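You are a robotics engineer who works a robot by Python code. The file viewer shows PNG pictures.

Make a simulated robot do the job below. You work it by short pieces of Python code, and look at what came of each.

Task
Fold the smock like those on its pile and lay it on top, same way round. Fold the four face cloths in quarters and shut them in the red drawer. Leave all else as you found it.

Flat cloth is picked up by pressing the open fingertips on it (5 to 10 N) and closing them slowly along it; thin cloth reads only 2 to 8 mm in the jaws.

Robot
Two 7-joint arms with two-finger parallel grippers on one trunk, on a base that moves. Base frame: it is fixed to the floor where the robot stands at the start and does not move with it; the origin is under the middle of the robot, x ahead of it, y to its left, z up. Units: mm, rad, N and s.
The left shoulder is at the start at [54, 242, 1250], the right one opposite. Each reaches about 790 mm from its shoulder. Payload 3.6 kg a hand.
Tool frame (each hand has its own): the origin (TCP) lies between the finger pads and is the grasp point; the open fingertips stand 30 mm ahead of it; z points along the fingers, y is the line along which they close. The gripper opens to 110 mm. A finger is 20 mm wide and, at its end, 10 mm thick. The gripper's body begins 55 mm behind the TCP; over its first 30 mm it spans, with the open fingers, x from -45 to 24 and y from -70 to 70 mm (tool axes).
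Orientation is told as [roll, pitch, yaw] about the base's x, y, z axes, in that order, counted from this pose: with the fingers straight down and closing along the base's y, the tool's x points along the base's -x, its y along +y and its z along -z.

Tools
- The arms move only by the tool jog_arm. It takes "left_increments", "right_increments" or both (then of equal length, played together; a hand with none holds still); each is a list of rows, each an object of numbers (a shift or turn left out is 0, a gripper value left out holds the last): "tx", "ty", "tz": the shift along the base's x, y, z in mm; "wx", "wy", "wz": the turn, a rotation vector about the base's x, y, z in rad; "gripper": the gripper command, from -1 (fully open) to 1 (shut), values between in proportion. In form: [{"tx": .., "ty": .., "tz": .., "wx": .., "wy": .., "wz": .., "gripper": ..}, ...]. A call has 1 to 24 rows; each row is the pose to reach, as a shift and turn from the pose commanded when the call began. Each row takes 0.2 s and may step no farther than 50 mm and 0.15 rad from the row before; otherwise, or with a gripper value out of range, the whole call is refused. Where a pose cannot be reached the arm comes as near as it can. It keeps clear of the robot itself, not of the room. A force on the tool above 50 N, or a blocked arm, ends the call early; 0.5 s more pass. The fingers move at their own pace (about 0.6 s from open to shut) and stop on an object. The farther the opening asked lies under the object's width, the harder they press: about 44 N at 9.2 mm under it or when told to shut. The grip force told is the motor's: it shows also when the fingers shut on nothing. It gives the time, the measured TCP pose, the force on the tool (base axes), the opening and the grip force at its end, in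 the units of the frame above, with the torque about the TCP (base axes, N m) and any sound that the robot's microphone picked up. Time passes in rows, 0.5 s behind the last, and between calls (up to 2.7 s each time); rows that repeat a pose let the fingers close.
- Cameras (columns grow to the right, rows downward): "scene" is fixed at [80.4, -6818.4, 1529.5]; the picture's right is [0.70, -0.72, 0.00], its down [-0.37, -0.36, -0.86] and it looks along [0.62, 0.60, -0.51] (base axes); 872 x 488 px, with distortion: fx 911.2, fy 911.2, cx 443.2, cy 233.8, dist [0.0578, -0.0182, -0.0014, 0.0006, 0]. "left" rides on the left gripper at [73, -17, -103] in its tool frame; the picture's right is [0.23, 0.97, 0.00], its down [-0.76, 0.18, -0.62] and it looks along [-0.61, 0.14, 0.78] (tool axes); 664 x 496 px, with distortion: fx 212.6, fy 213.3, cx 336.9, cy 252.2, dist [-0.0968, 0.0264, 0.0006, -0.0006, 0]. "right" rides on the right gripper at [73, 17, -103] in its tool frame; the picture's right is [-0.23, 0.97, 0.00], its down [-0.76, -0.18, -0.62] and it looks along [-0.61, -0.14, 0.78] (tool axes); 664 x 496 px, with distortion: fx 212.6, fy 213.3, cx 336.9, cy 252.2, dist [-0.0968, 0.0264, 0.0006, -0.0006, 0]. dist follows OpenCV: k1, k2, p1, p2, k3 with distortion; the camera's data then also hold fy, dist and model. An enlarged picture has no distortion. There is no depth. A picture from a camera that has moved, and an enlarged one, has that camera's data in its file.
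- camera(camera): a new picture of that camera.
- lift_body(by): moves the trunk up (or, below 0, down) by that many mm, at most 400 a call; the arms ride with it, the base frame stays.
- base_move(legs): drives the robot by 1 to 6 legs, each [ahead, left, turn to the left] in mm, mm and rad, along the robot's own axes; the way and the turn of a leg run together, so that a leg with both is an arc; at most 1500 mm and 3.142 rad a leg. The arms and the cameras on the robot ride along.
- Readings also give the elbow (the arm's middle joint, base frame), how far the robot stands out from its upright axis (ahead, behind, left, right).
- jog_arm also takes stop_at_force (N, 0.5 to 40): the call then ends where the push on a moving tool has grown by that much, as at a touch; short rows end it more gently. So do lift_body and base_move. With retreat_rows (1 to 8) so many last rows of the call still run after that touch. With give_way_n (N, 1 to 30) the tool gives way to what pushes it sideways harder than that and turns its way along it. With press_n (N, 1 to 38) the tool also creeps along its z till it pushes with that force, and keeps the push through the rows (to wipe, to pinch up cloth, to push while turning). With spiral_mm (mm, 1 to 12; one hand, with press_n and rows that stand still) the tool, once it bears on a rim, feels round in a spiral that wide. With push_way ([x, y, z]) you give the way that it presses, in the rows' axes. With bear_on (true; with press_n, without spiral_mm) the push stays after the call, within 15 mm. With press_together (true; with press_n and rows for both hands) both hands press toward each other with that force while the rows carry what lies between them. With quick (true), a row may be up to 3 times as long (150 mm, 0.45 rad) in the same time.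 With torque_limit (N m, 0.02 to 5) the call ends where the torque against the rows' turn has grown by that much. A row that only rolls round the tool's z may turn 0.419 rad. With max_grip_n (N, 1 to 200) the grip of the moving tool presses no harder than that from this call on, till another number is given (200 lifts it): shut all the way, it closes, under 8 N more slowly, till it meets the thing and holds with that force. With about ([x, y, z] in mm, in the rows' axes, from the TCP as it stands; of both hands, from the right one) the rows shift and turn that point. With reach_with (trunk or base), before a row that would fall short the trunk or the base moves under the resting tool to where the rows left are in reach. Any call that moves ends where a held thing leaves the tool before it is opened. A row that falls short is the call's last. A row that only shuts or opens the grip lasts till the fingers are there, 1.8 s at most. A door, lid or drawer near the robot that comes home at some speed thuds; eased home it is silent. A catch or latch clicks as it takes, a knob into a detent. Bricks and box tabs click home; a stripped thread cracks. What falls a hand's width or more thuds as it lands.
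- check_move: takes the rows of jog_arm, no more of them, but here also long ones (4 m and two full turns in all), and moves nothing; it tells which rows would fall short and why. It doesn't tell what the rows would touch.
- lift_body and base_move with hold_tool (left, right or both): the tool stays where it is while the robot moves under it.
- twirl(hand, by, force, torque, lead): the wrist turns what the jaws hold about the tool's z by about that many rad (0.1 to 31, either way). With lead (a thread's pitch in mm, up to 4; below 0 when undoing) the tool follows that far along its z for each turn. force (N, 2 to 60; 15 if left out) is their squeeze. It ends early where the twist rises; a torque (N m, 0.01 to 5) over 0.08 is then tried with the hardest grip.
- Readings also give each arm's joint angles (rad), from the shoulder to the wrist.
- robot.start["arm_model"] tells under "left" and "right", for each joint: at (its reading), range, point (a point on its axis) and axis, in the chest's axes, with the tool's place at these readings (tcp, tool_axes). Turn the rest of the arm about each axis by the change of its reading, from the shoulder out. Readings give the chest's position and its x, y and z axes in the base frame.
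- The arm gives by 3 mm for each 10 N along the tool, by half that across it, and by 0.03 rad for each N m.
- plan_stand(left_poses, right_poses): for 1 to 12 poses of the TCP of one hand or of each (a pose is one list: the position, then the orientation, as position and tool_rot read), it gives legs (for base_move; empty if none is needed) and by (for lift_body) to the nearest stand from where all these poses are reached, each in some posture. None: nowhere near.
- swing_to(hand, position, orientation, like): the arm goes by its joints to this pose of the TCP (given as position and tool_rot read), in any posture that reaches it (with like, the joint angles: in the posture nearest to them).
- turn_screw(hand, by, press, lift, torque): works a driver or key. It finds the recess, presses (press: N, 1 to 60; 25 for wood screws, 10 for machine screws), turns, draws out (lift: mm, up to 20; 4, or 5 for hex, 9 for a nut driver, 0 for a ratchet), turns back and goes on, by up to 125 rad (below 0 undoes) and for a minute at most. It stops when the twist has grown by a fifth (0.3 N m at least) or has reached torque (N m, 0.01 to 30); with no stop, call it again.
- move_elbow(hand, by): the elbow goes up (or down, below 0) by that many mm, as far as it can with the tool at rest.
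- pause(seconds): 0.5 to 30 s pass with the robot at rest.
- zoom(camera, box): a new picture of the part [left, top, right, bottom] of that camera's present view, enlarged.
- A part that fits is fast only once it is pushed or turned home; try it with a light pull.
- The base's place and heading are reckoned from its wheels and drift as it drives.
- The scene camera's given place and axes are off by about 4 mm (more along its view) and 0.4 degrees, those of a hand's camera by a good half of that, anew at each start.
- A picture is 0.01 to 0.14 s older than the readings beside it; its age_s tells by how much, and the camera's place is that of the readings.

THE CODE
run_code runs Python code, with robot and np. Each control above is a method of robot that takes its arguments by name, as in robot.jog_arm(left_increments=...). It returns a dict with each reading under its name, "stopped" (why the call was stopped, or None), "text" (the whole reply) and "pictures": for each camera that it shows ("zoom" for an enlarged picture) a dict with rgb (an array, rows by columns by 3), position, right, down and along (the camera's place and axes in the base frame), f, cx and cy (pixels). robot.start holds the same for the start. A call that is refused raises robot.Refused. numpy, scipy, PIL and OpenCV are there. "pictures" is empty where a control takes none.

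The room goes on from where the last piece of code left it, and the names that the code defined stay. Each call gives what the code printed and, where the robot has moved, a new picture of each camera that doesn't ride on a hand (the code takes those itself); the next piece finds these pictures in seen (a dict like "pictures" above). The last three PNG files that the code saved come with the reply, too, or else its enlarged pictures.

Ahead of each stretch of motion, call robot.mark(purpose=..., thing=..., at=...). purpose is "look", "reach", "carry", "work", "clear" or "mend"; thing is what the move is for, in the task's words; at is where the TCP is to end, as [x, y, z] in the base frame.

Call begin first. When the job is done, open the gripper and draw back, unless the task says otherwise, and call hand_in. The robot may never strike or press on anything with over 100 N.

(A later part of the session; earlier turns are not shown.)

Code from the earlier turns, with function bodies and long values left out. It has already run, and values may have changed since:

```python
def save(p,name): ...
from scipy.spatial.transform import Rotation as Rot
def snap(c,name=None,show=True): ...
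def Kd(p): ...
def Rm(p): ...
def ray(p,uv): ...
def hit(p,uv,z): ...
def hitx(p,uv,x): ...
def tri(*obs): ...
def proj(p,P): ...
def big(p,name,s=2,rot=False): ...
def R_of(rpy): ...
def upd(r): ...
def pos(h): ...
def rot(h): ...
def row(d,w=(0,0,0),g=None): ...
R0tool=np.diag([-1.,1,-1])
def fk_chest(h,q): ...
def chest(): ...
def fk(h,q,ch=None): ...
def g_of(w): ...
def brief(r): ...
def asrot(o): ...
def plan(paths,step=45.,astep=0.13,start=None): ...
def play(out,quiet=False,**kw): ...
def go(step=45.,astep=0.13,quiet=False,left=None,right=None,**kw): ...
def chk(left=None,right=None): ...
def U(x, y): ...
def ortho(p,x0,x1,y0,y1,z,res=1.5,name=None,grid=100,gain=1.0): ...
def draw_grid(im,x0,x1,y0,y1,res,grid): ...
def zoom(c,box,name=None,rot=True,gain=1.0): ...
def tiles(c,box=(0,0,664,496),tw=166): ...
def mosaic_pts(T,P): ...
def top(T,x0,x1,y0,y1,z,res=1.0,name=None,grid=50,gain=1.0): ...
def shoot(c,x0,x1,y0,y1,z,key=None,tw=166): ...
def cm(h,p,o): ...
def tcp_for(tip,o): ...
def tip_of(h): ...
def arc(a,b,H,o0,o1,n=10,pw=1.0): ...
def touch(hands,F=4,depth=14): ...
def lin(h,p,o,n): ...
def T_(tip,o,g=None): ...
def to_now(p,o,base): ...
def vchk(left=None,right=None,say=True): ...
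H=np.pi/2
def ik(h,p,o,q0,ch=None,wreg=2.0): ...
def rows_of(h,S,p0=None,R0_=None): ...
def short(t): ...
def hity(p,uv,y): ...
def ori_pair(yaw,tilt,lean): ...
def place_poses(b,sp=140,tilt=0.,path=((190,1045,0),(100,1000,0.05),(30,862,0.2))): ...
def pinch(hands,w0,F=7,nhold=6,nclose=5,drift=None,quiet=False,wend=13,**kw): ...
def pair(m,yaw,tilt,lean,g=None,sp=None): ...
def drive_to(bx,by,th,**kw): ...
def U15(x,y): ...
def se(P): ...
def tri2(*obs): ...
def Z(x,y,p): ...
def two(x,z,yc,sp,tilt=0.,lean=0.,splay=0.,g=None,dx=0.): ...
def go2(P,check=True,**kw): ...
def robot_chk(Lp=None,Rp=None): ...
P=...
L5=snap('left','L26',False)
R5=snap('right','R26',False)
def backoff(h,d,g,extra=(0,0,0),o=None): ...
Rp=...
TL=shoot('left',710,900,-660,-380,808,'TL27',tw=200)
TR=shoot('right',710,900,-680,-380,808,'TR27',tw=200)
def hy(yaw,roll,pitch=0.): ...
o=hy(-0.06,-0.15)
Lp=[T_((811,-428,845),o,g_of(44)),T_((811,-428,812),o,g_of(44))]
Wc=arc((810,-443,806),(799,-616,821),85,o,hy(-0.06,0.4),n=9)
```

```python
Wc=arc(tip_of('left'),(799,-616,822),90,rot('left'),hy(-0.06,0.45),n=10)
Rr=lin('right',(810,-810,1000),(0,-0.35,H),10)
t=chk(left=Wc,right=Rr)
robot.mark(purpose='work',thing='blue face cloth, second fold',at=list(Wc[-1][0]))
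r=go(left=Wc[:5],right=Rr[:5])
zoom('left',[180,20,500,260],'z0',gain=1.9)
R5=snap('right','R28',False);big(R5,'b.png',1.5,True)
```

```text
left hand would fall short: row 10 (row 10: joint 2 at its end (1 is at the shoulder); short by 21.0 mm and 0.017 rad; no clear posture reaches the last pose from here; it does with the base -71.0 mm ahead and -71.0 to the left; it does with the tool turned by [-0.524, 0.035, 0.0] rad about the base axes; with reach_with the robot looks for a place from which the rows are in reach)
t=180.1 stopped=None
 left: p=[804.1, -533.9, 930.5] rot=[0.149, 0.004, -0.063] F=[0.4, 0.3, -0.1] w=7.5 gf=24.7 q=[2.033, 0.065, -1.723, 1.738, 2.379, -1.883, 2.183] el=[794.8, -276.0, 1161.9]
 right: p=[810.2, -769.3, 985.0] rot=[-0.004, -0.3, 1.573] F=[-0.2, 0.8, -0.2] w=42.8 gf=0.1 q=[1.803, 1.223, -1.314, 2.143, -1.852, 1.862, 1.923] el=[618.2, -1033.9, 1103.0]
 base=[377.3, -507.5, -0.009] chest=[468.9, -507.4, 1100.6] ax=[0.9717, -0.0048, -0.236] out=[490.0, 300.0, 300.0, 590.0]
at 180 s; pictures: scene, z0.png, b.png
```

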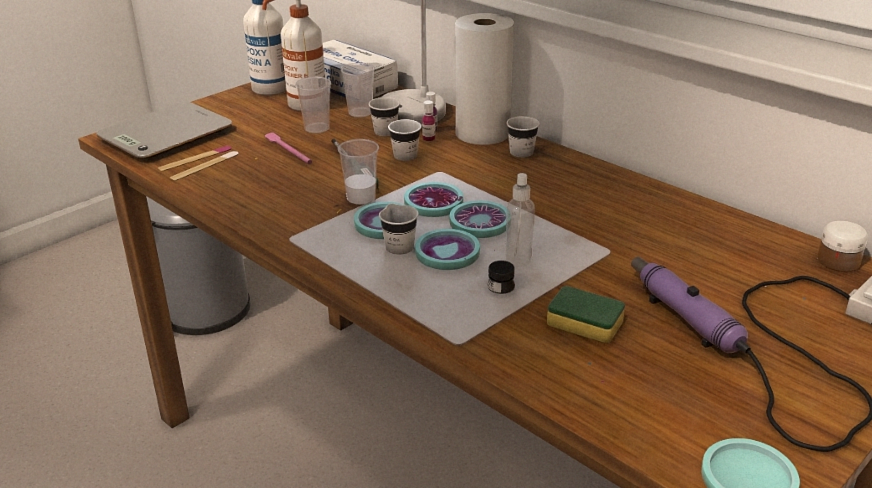

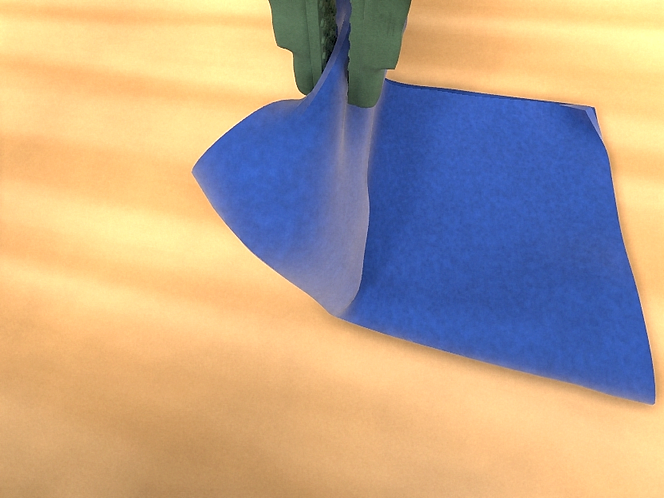

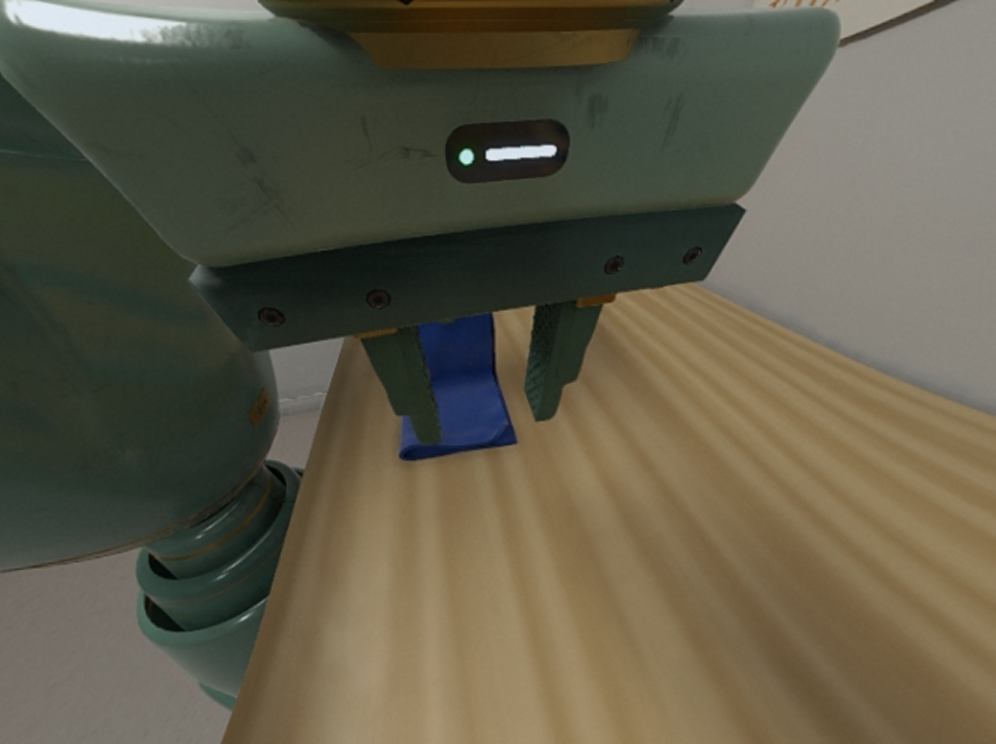

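```python
for ln in (0.4,0.35,0.3):
    Wc=arc((809.5,-442.3,805.7),(799,-616,823),90,hy(-0.06,-0.1),hy(-0.06,ln),n=10)[5:]
    t=chk(left=Wc,right=Rr[5:])
    if 'fall short' not in t: break
robot.mark(purpose='work',thing='blue face cloth, second fold',at=list(Wc[-1][0]))
r=go(left=Wc,right=Rr[5:])
zoom('left',[180,60,500,300],'z0',gain=1.9)
```

```text
every row is in reach
t=181.7 stopped=None
 left: p=[798.4, -628.7, 851.2] rot=[0.399, -0.005, -0.058] F=[0.9, -0.4, 1.7] w=7.1 gf=25.1 q=[1.744, -0.41, -1.751, 1.145, 2.37, -2.267, 2.327] el=[762.1, -418.1, 1074.0]
 right: p=[809.7, -810.6, 1000.6] rot=[0.002, -0.347, 1.571] F=[-0.1, 0.6, -0.1] w=42.8 gf=0.1 q=[1.82, 1.323, -1.3, 2.07, -1.796, 1.915, 1.742] el=[588.0, -1046.0, 1106.2]
 base=[377.3, -507.6, -0.009] chest=[468.5, -507.8, 1101.0] ax=[0.9719, -0.0049, -0.2353] out=[480.0, 300.0, 310.0, 610.0]
at 182 s; pictures: scene, z0.png
```

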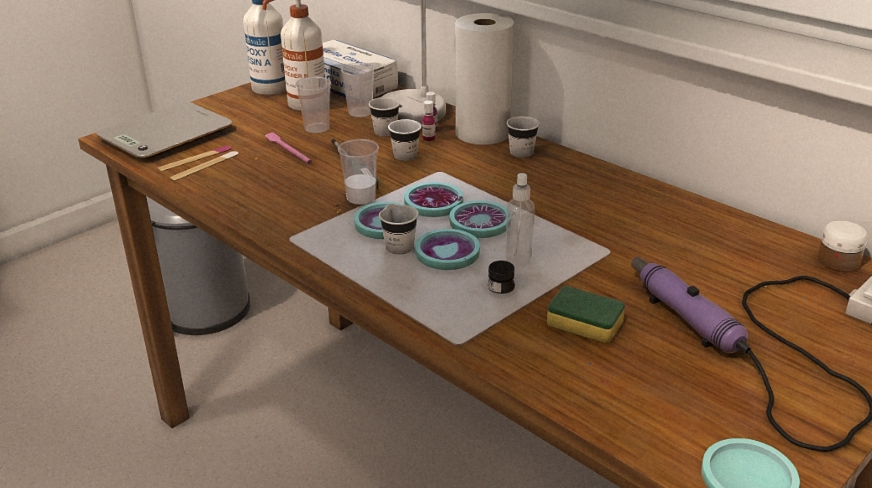

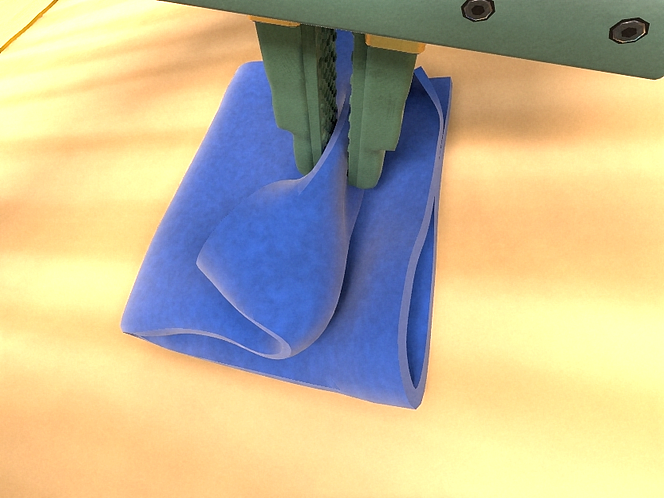

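```python
tp=tip_of('left')
Lp=[T_(tp+[0,-2,3],hy(-0.06,0.33),g_of(20)),T_(tp+[0,-14,9],hy(-0.06,0.22),g_of(34)),T_(tp+[0,-36,16],hy(-0.06,0.08),g_of(36)),T_(tp+[0,-42,45],hy(-0.06,0.0),g_of(40)),T_(tp+[0,0,90],hy(-0.06,0.0),g_of(44))]
t=chk(left=Lp)
if 'fall short' not in t:
    robot.mark(purpose='clear',thing='blue face cloth',at=list(Lp[-1][0]))
    r=go(left=Lp,step=25)
    TL=shoot('left',710,900,-700,-500,815,'TL29',tw=200)
    top(TL,700,900,-700,-480,818,0.25,'a.png',20,1.7)
    zoom('right',[250,120,450,270],'z1',gain=2)
```

```text
every row is in reach
t=184.0 stopped=None
 left: p=[799.4, -616.6, 943.3] rot=[0.0, -0.004, -0.063] F=[0.3, 0.1, 0.2] w=44.2 gf=0.1 q=[1.813, -0.103, -1.456, 1.555, 2.274, -2.079, 2.306] el=[796.0, -328.0, 1101.0]
 right: p=[810.0, -810.4, 1000.2] rot=[0.003, -0.347, 1.571] F=[0.1, 0.5, 0.1] w=42.8 gf=0.0 q=[1.822, 1.323, -1.3, 2.07, -1.796, 1.916, 1.744] el=[588.1, -1046.1, 1105.1]
 base=[377.3, -507.6, -0.009] chest=[468.8, -507.8, 1100.3] ax=[0.9717, -0.0049, -0.2362] out=[490.0, 300.0, 300.0, 610.0]
at 184 s; pictures: scene, a.png, z1.png
```

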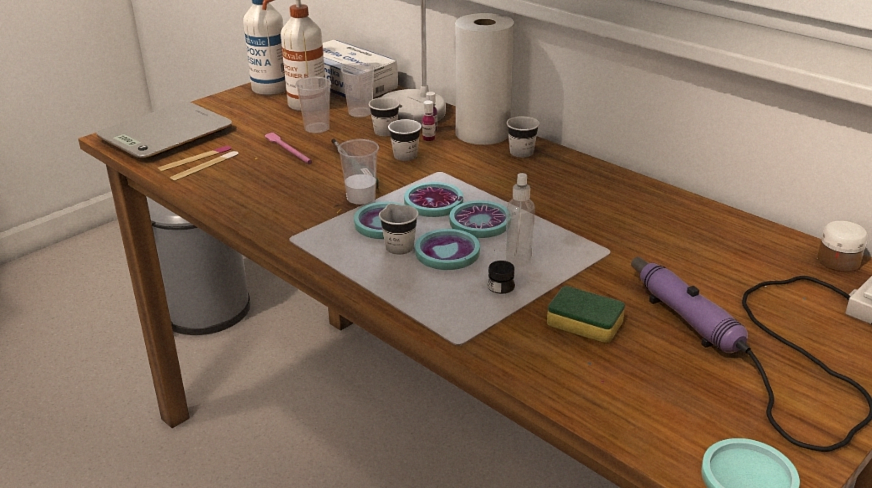

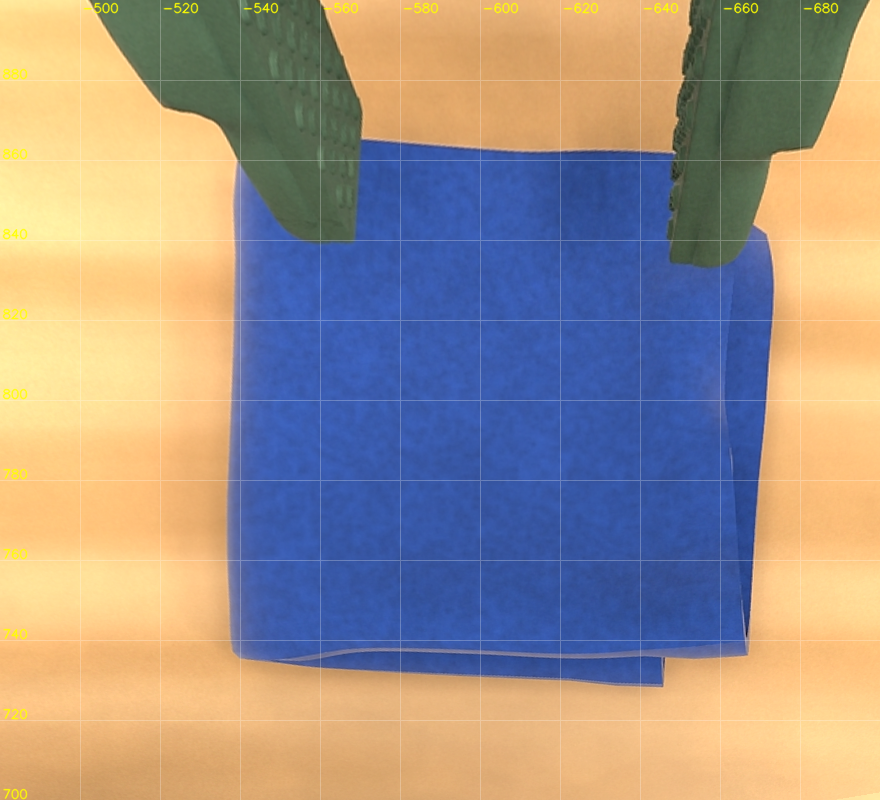

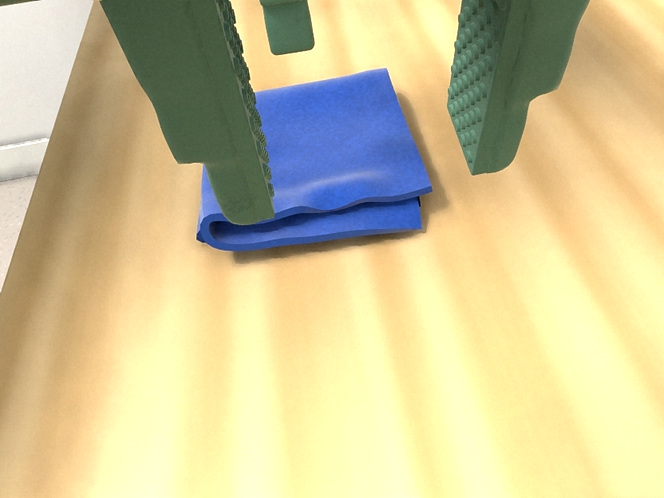

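```python
QUART={'blue':dict(crease=np.array([800,-538.]),yaw=-0.02)}
robot.mark(purpose='reach',thing='orange face cloth',at=[1080,-340,940])
r=drive_to(412,-170,0.0)
Lp=[([1020,-150,1020],(0,-0.1,-0.6),g_of(44))]
Rp=[([1075,-345,950],Rot.from_euler('y',-0.1)*R_of((0,0,H+0.5)),g_of(44))]
r=go2(list(zip(Lp,Rp)))
TL=shoot('left',1060,1330,-380,-90,810,'TL30',tw=150)
top(TL,1050,1340,-400,-60,808,0.35,'a.png',20,1.2)
TR=shoot('right',1060,1330,-380,-90,810,'TR30',tw=150)
top(TR,1050,1340,-400,-60,808,0.35,'b.png',20,1.5)
```

```text
t=186.3 stopped=None
 left: p=[832.5, -272.2, 942.9] rot=[0.002, -0.001, -0.053] F=[0.3, 0.0, 0.1] w=44.2 gf=0.0 q=[1.813, -0.105, -1.457, 1.555, 2.274, -2.077, 2.306] el=[826.9, 15.9, 1101.2]
 right: p=[845.9, -466.0, 1000.1] rot=[0.003, -0.351, 1.581] F=[-0.2, 0.5, -0.1] w=42.8 gf=0.1 q=[1.82, 1.325, -1.299, 2.068, -1.794, 1.915, 1.74] el=[625.9, -703.0, 1104.7]
 base=[416.2, -166.9, 0.007] chest=[501.3, -166.5, 1100.6] ax=[0.9717, 0.005, -0.236] out=[490.0, 300.0, 300.0, 610.0]
t=188.1 stopped=None
 left: p=[1020.3, -148.7, 1019.7] rot=[-0.006, -0.1, -0.6] F=[0.6, -0.1, 0.2] w=44.2 gf=0.0 q=[1.792, 0.061, -1.107, 1.103, 2.208, -2.398, 1.281] el=[833.0, 70.1, 1103.0]
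 right: p=[1074.6, -344.3, 950.2] rot=[-0.086, 0.05, 2.068] F=[0.0, 0.3, 0.0] w=42.8 gf=0.1 q=[1.906, 0.424, -1.597, 1.124, -2.164, 1.88, 1.175] el=[817.0, -507.9, 1122.8]
 base=[416.2, -166.9, 0.007] chest=[502.0, -166.1, 1099.5] ax=[0.9714, 0.0048, -0.2372] out=[710.0, 300.0, 310.0, 410.0]
at 188 s; pictures: scene, a.png, b.png
```

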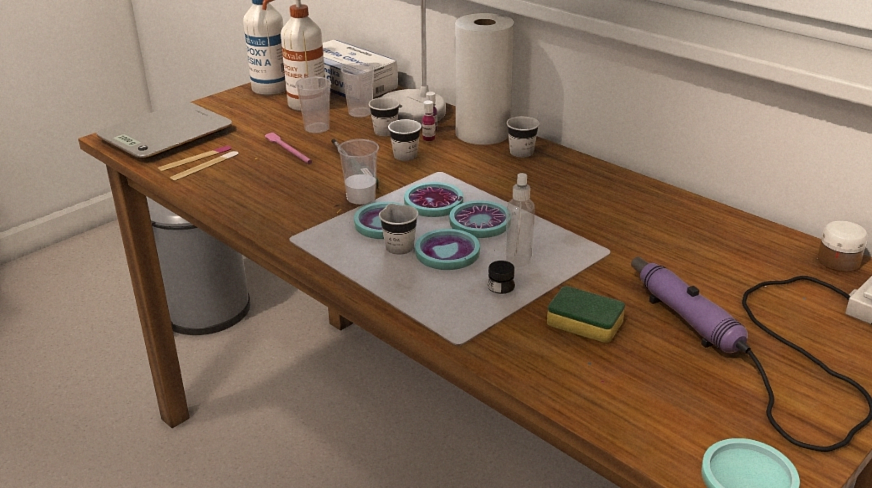

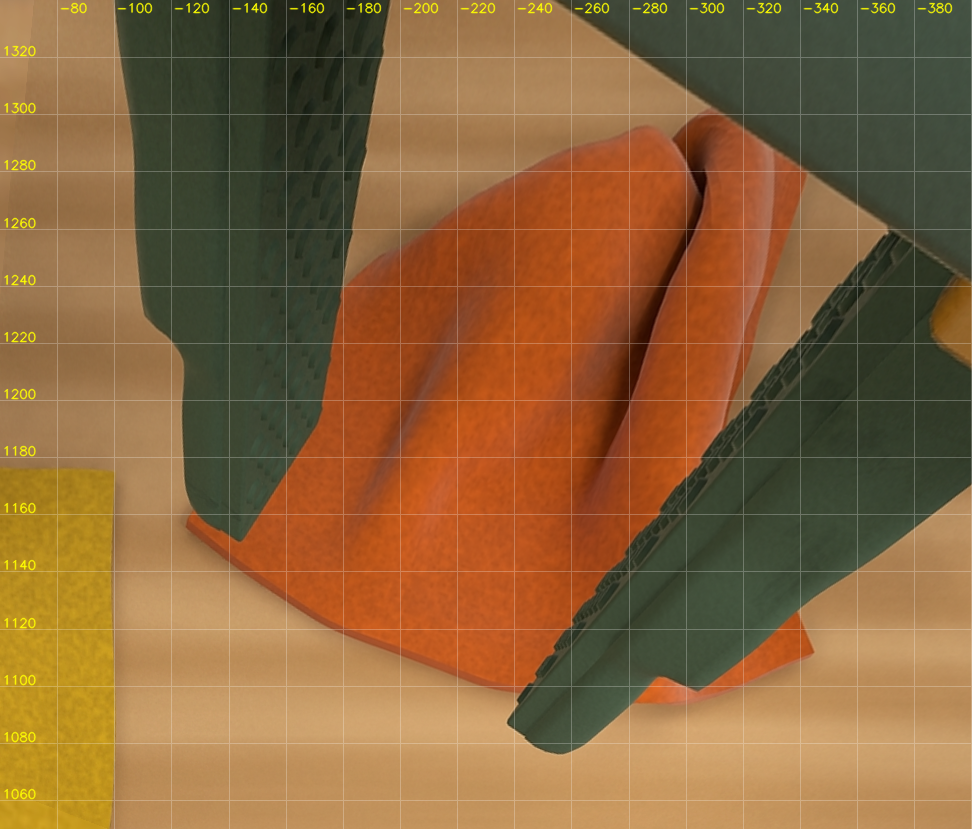

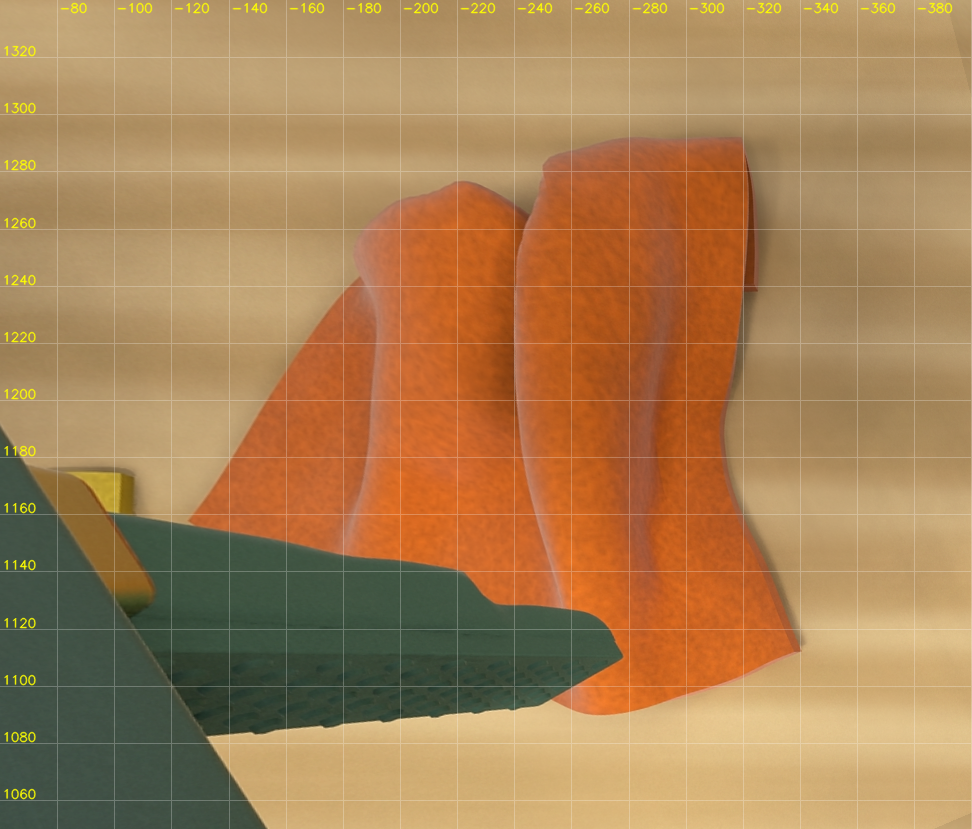

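```python
def corner_pose(C,u,h,tilt=0.,dip=0.,inset=19.):
    "closing along u (from corner inward). left: tool +y is the inner finger; right: tool -y. tilt: about closing axis, fingers toward tool -x side if >0"
    u=np.array(u,float)/np.linalg.norm(u);ty=u if h=='left' else -u
    psi=np.arctan2(-ty[0],ty[1])
    o=Rot.from_euler('z',psi)*Rot.from_euler('x',dip if h=='left' else -dip)*Rot.from_euler('y',-tilt)
    return np.array([C[0],C[1],0])+inset*np.r_[u,0],o
for tl_,tr_ in((0.4,0.15),(0.5,0.2),(0.6,0.3)):
    cL,oL=corner_pose((1156,-126),(0.35,-0.94),'left',-tl_);cR,oR=corner_pose((1112,-340),(0.42,0.91),'right',-tr_)
    print(np.round((oL.as_matrix()@R0tool)[:,2],2).tolist(),np.round((oR.as_matrix()@R0tool)[:,2],2).tolist())
    print(short(robot_chk([([1060,-140,960],(0,0,-1.7)),T_(cL+[0,0,860],oL),T_(cL+[0,0,803],oL)],[T_(cR+[0,0,900],oR),T_(cR+[0,0,860],oR),T_(cR+[0,0,803],oR)])))
```

```text
[0.36, 0.14, -0.92] [0.14, -0.06, -0.99]
left hand : row 2, 3 (row 2: the arm is stretched; short by 55.0 mm and 0.524 rad; the last pose is in reach with the t
[0.45, 0.17, -0.88] [0.18, -0.08, -0.98]
left hand : row 3 (row 3: the arm is stretched; short by 38.0 mm and 0.0 rad; the last pose is in reach with the trunk 
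[0.53, 0.2, -0.83] [0.27, -0.12, -0.96]
OK
at 188 s; pictures: scene
```

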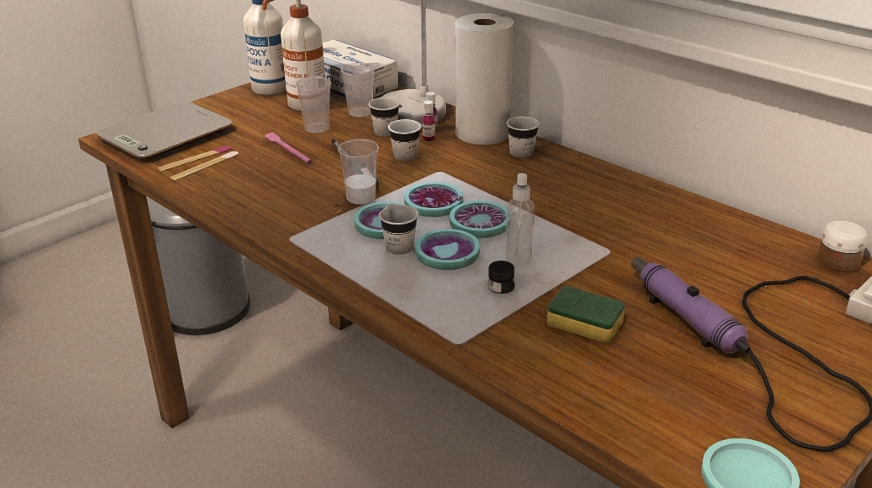

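```python
uR=np.array([0.42,0.91,0]);cR,oR=corner_pose((1113,-340.5),uR[:2],'right',-0.25,0.04,17)
Rp=[T_(cR+[0,0,850],oR,g_of(42)),T_(cR+[0,0,812],oR,g_of(42))]
Lp=[([1000,-125,1015],(0,-0.05,-1.2),g_of(42)),([990,-120,1010],(0,0,-1.6),g_of(42))]
robot.mark(purpose='reach',thing='orange face cloth corner',at=list(Rp[-1][0]))
r=go2(list(zip(Lp,Rp)),step=30,quiet=True)
robot.mark(purpose='work',thing='orange face cloth corner',at=list(Rp[-1][0]+[4,9,-7]))
r=pinch(['right'],42,6,nhold=7,nclose=5,drift={'right':10*uR},wend=15,push_way=[0,0,-1])
print(tip_of('right'))
zoom('right',[220,90,460,270],'z1',gain=1.5)
```

```text
t=193.9 stopped=None
 left: p=[989.3, -120.7, 1010.6] rot=[0.005, -0.003, -1.602] F=[0.2, 0.1, 0.2] w=41.1 gf=0.0 q=[1.806, 0.171, -1.206, 1.258, 2.409, -2.463, 0.417] el=[831.0, 104.0, 1106.0]
 right: p=[1116.9, -314.9, 830.9] rot=[-0.049, 0.251, 2.697] F=[-0.3, -1.0, 6.7] w=2.7 gf=43.3 q=[1.703, 0.251, -1.669, 0.908, -2.224, 1.496, 0.721] el=[829.0, -455.9, 1060.9]
 base=[416.2, -166.8, 0.007] chest=[500.7, -165.8, 1100.9] ax=[0.972, 0.0048, -0.235] out=[760.0, 300.0, 340.0, 360.0]
[1124.3 -316.8  801.9]
at 194 s; pictures: scene, z1.png
```

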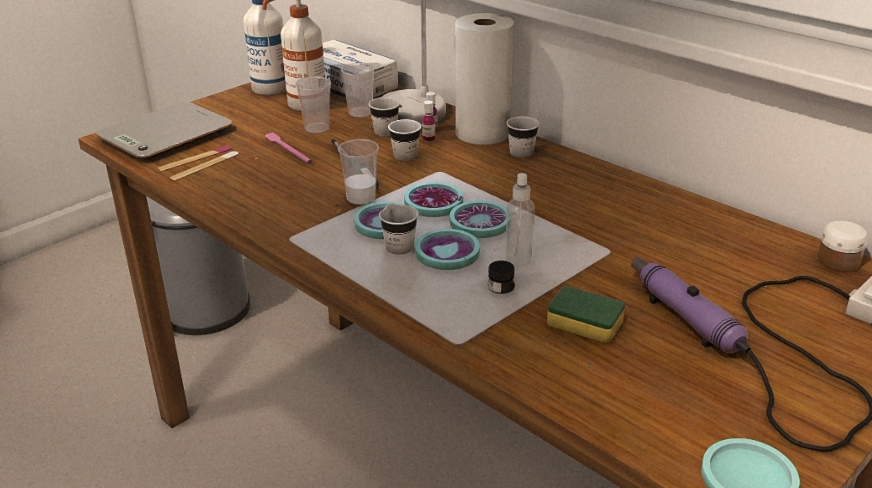

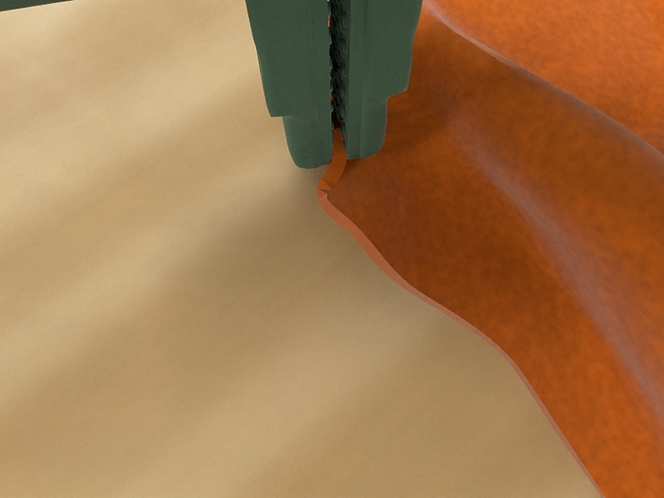

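```python
Rp=[T_((1105,-335,822),Rot.from_euler('z',2.6)*Rot.from_euler('y',0.2)),T_((1040,-385,828),(0,0,2.4)),T_((950,-430,828),(0,0,2.3))]
Lp=[([995,-130,1005],(0,0,-1.8),g_of(42)),([1010,-160,980],(0,0,-2.1),g_of(42)),([1010,-215,935],(0,0,-2.45),g_of(42))]
robot.mark(purpose='work',thing='orange face cloth',at=list(Rp[-1][0]))
r=go2(list(zip(Lp,Rp)),step=25)
TL=shoot('left',940,1200,-420,-140,810,'TL31',tw=180)
top(TL,920,1220,-460,-120,806,0.35,'a.png',20,1.2)
```

```text
t=196.7 stopped=None
 left: p=[1010.9, -214.6, 934.9] rot=[-0.004, 0.004, -2.45] F=[0.3, 0.0, 0.4] w=41.1 gf=0.0 q=[1.616, -0.211, -0.991, 0.843, 1.902, -2.402, -0.639] el=[817.1, -11.9, 1054.0]
 right: p=[950.7, -428.7, 855.1] rot=[0.009, -0.005, 2.302] F=[0.5, 0.3, 0.1] w=2.4 gf=43.2 q=[1.745, 0.876, -1.641, 1.733, -2.173, 1.768, 1.157] el=[743.9, -626.9, 1079.2]
 base=[416.2, -166.8, 0.007] chest=[501.9, -165.6, 1099.9] ax=[0.9715, 0.005, -0.237] out=[660.0, 300.0, 300.0, 530.0]
at 197 s; pictures: scene, a.png
```

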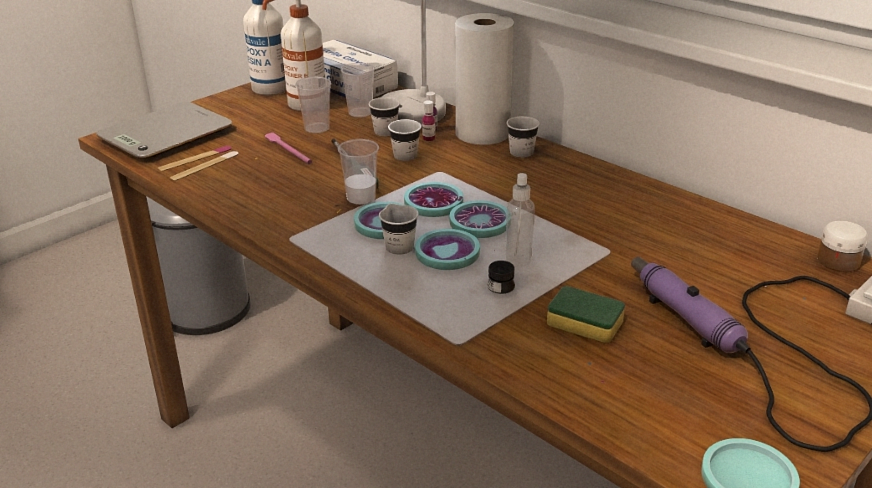

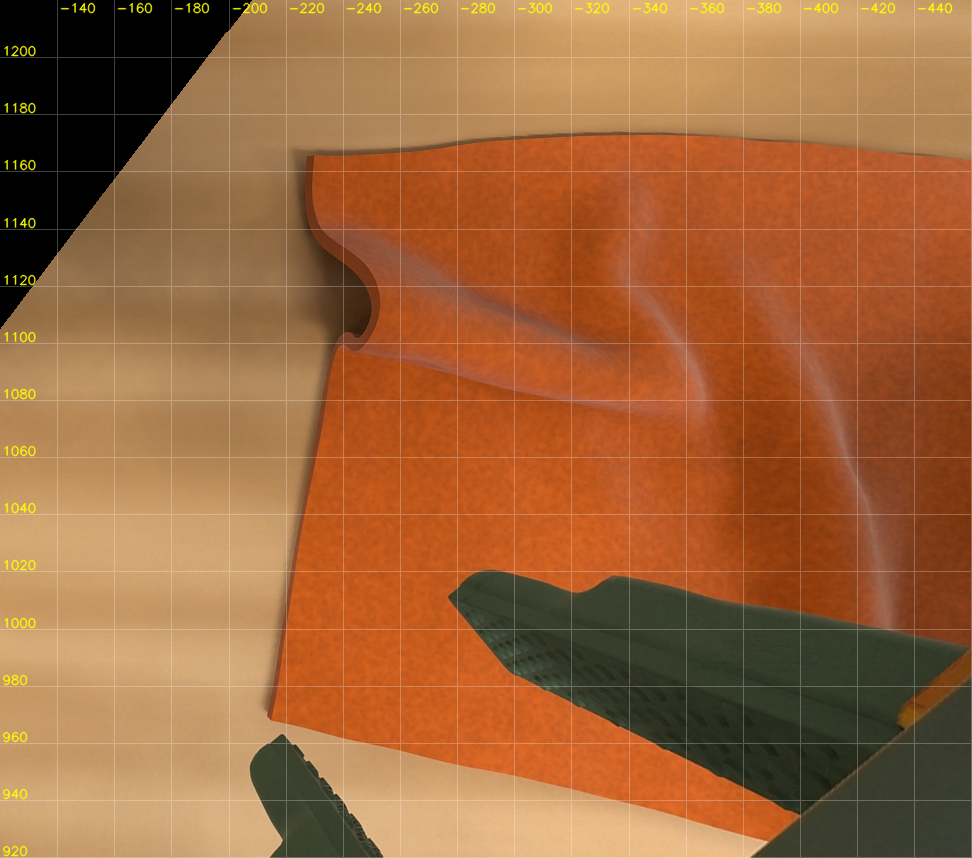

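```python
uL=np.array([0.55,-0.835,0]);cL,oL=corner_pose((968,-214.5),uL[:2],'left',0,0.04,17)
Lp=[T_(cL+[0,0,850],oL,g_of(42)),T_(cL+[0,0,811],oL,g_of(42))]
print(short(robot_chk(Lp,None)))
robot.mark(purpose='reach',thing='orange face cloth corner',at=list(Lp[-1][0]))
r=go(left=Lp,step=30,quiet=True)
robot.mark(purpose='work',thing='orange face cloth corner',at=list(Lp[-1][0]+[5,-8,-8]))
r=pinch(['left'],42,6,nhold=7,nclose=5,drift={'left':10*uL},wend=15,push_way=[0,0,-1])
print(tip_of('left'),tip_of('right'),np.linalg.norm(tip_of('left')-tip_of('right')))
zoom('left',[220,90,460,270],'z1',gain=1.2)
```

```text
OK
t=201.4 stopped=None
 left: p=[981.3, -235.6, 832.9] rot=[0.045, 0.001, -2.56] F=[-1.7, 0.8, 6.3] w=6.5 gf=9.6 q=[1.356, -0.19, -1.019, 1.004, 1.602, -2.185, -0.822] el=[798.2, -6.1, 977.1]
 right: p=[950.3, -428.6, 855.4] rot=[0.007, -0.004, 2.302] F=[0.3, 0.8, 0.1] w=2.4 gf=43.4 q=[1.745, 0.876, -1.641, 1.733, -2.173, 1.768, 1.157] el=[743.9, -626.9, 1079.2]
 base=[416.2, -166.8, 0.007] chest=[501.2, -165.7, 1099.9] ax=[0.9717, 0.0049, -0.2363] out=[640.0, 300.0, 300.0, 530.0]
[ 982.1 -236.7  802.9] [ 950.1 -428.7  825.4] 195.88252164256147
at 201 s; pictures: scene, z1.png
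```

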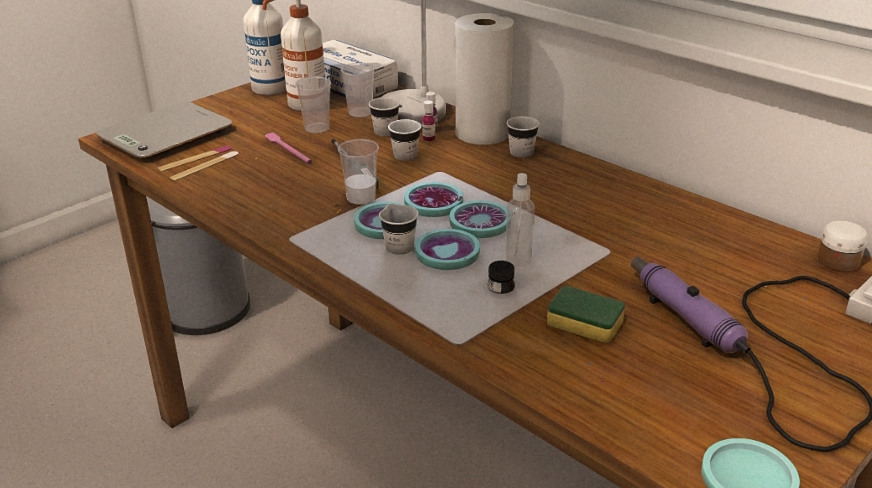

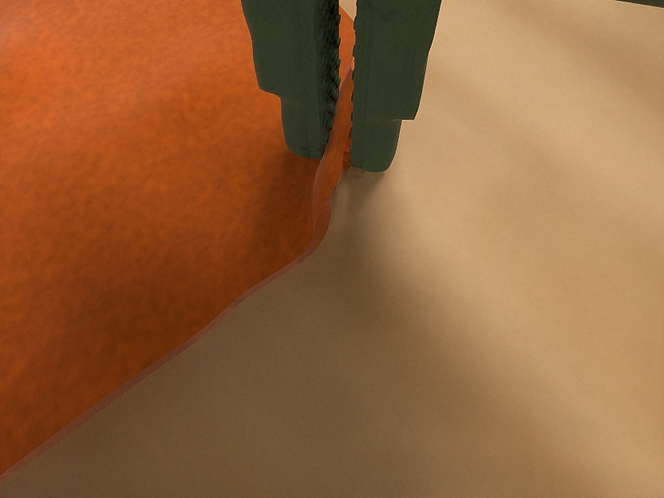

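```python
P=[two(940,835,-328,196,0.05,0,-0.75,dx=12),two(860,855,-312,198,0.12,0.05,-0.5,dx=4),two(790,875,-302,199,0.18,0.15,-0.3),two(752,890,-300,199,0.2,0.25,-0.15)]
robot.mark(purpose='work',thing='orange face cloth',at=list(P[-1][1][0]))
r=go2(P,step=25)
TL=shoot('left',760,990,-440,-160,806,'TL32',tw=200)
top(TL,720,1000,-470,-130,806,0.4,'a.png',20,1.2)
TR=shoot('right',760,990,-440,-160,806,'TR32',tw=200)
top(TR,720,1000,-470,-130,806,0.4,'b.png',20,1.5)
```

```text
t=204.2 stopped=None
 left: p=[761.0, -194.9, 916.3] rot=[-0.255, -0.232, -1.667] F=[0.3, -0.1, 0.2] w=6.1 gf=8.3 q=[1.463, 0.211, -1.241, 1.997, 2.314, -2.087, 0.757] el=[814.1, 116.0, 1000.3]
 right: p=[760.0, -405.9, 917.7] rot=[0.258, -0.229, 1.669] F=[-0.1, 0.0, 0.0] w=2.4 gf=43.0 q=[1.656, 1.208, -1.398, 2.327, -1.868, 1.913, 1.955] el=[658.9, -687.8, 1080.9]
 base=[416.2, -166.8, 0.007] chest=[501.3, -166.2, 1100.9] ax=[0.9718, 0.005, -0.2356] out=[470.0, 300.0, 350.0, 590.0]
at 204 s; pictures: scene, a.png, b.png
```

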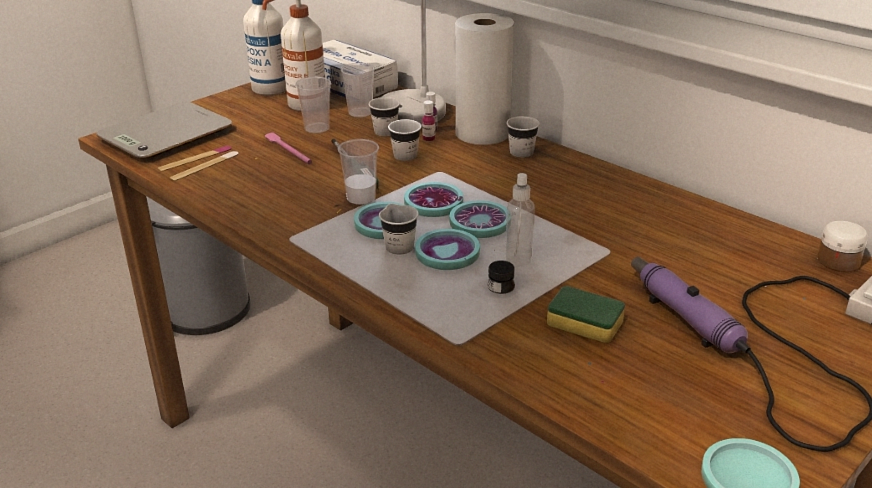

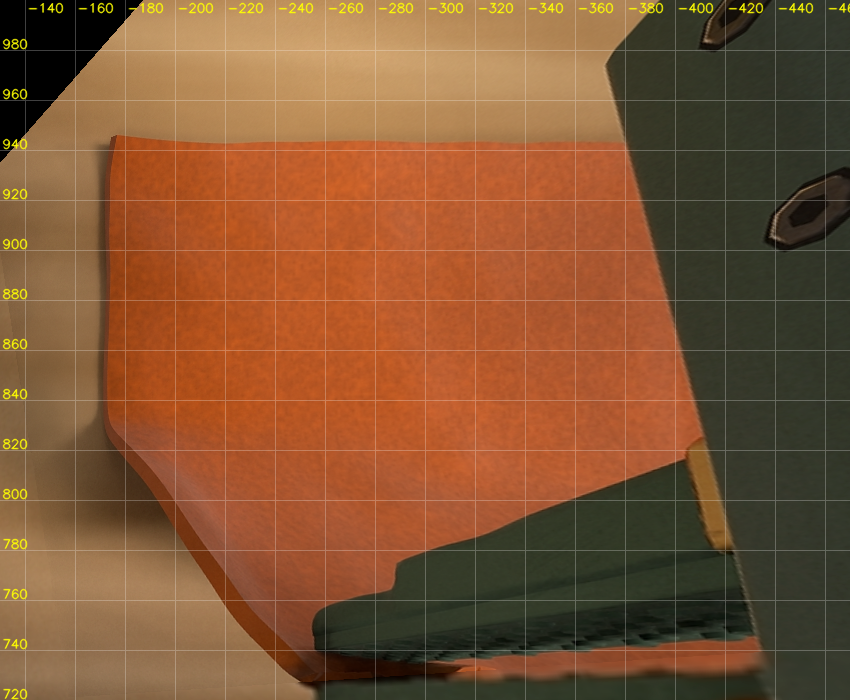

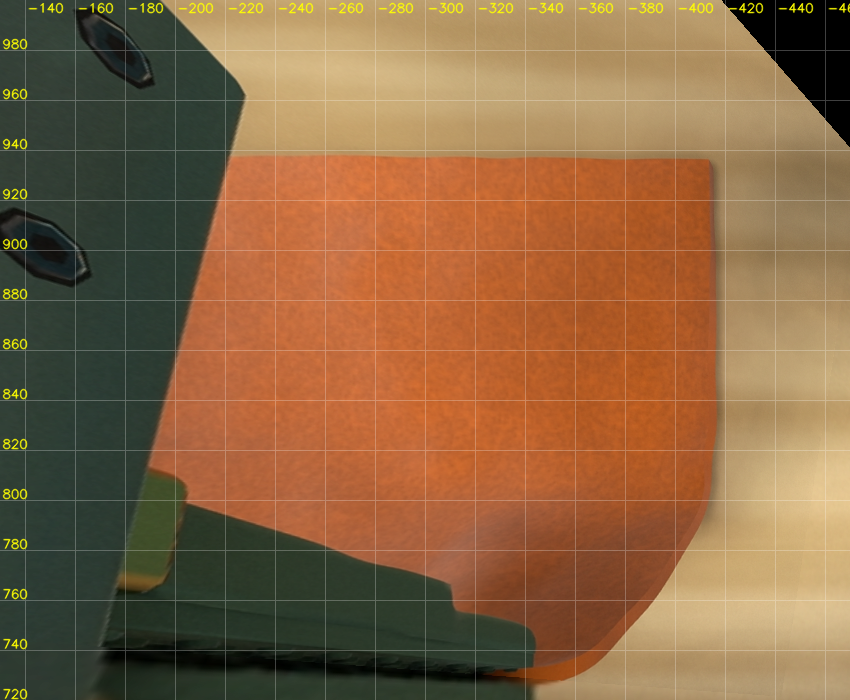

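```python
P=[two(810,898,-299,198,0.25,0.25,-0.05,dx=1),two(872,876,-297,197,0.25,0.35,0.1,dx=2),two(907,842,-296,195,0.25,0.45,0.2,dx=3),two(917,814,-296,194,0.25,0.5,0.25,dx=3)]
print(short(robot_chk([a for a,b in P],[b for a,b in P])))
try:
    robot.mark(purpose='work',thing='orange face cloth, first fold',at=list(P[-1][1][0]))
    r=go2(P,step=22)
    zoom('left',[200,60,480,270],'z0',gain=1.2);zoom('right',[200,60,480,270],'z1',gain=1.5)
except RuntimeError: pass
```

```text
OK
t=207.3 stopped=None
 left: p=[931.6, -192.3, 839.9] rot=[-0.485, -0.105, -1.229] F=[0.4, 0.1, 0.1] w=5.8 gf=7.8 q=[1.422, 0.052, -1.178, 1.082, 2.299, -2.15, 0.48] el=[813.1, 66.9, 988.1]
 right: p=[926.4, -400.1, 841.0] rot=[0.48, -0.103, 1.231] F=[-0.7, 0.5, 0.4] w=2.4 gf=42.3 q=[1.618, 0.77, -1.548, 1.44, -1.887, 1.981, 1.897] el=[762.9, -603.1, 1050.1]
 base=[416.2, -166.8, 0.007] chest=[502.0, -166.0, 1099.8] ax=[0.9715, 0.0049, -0.2369] out=[650.0, 300.0, 310.0, 500.0]
at 207 s; pictures: scene, z0.png, z1.png
```

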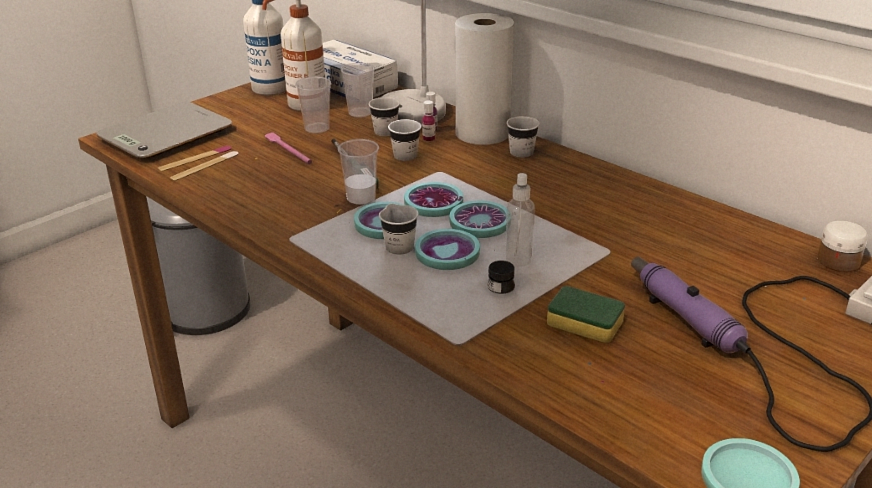

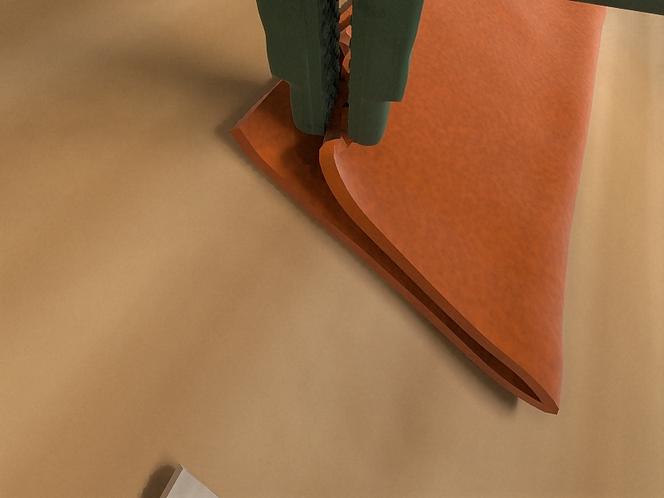

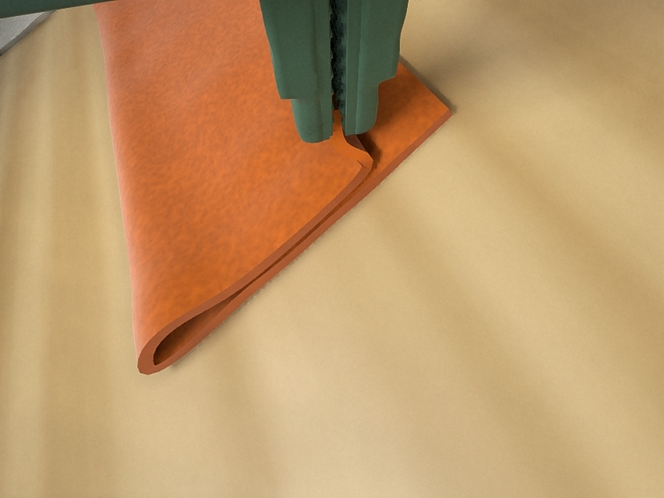

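```python
robot.mark(purpose='clear',thing='orange face cloth',at=[880,-400,915])
Lp=[backoff('left',0,16,(0,0,2)),backoff('left',10,28,(2,0,3)),backoff('left',45,40),([900,-130,950],(0,-0.1,-H),g_of(42)),([880,-70,985],(0,-0.3,-H),g_of(42))]
Rp=[backoff('right',0,14,(0,0,2)),backoff('right',10,28,(2,0,3)),backoff('right',45,40),([900,-410,925],(0,0,2.2),g_of(44)),([878,-400,915],(0,0,np.pi),g_of(44))]
r=go2(list(zip(Lp,Rp)),step=35,astep=0.14)
TL=shoot('left',790,970,-440,-160,808,'TL33',tw=200)
top(TL,780,980,-460,-140,808,0.3,'a.png',20,1.2)
TR=shoot('right',790,970,-440,-160,808,'TR33',tw=200)
top(TR,780,980,-460,-140,808,0.3,'b.png',20,1.5)
```

```text
t=211.3 stopped=None
 left: p=[880.7, -69.5, 985.0] rot=[0.0, -0.296, -1.571] F=[0.2, -0.1, 0.0] w=42.8 gf=0.1 q=[1.536, 0.578, -0.995, 1.981, 2.363, -2.192, 0.545] el=[787.0, 226.9, 1037.1]
 right: p=[878.3, -400.1, 914.5] rot=[0.0, 0.0, -3.136] F=[0.3, -0.1, 0.2] w=43.5 gf=0.0 q=[1.976, 0.956, -1.74, 2.075, -2.07, 1.808, 0.541] el=[724.1, -645.2, 1124.9]
 base=[416.2, -166.8, 0.007] chest=[502.3, -166.1, 1100.1] ax=[0.9715, 0.0049, -0.2369] out=[560.0, 300.0, 470.0, 550.0]
at 211 s; pictures: scene, a.png, b.png
```

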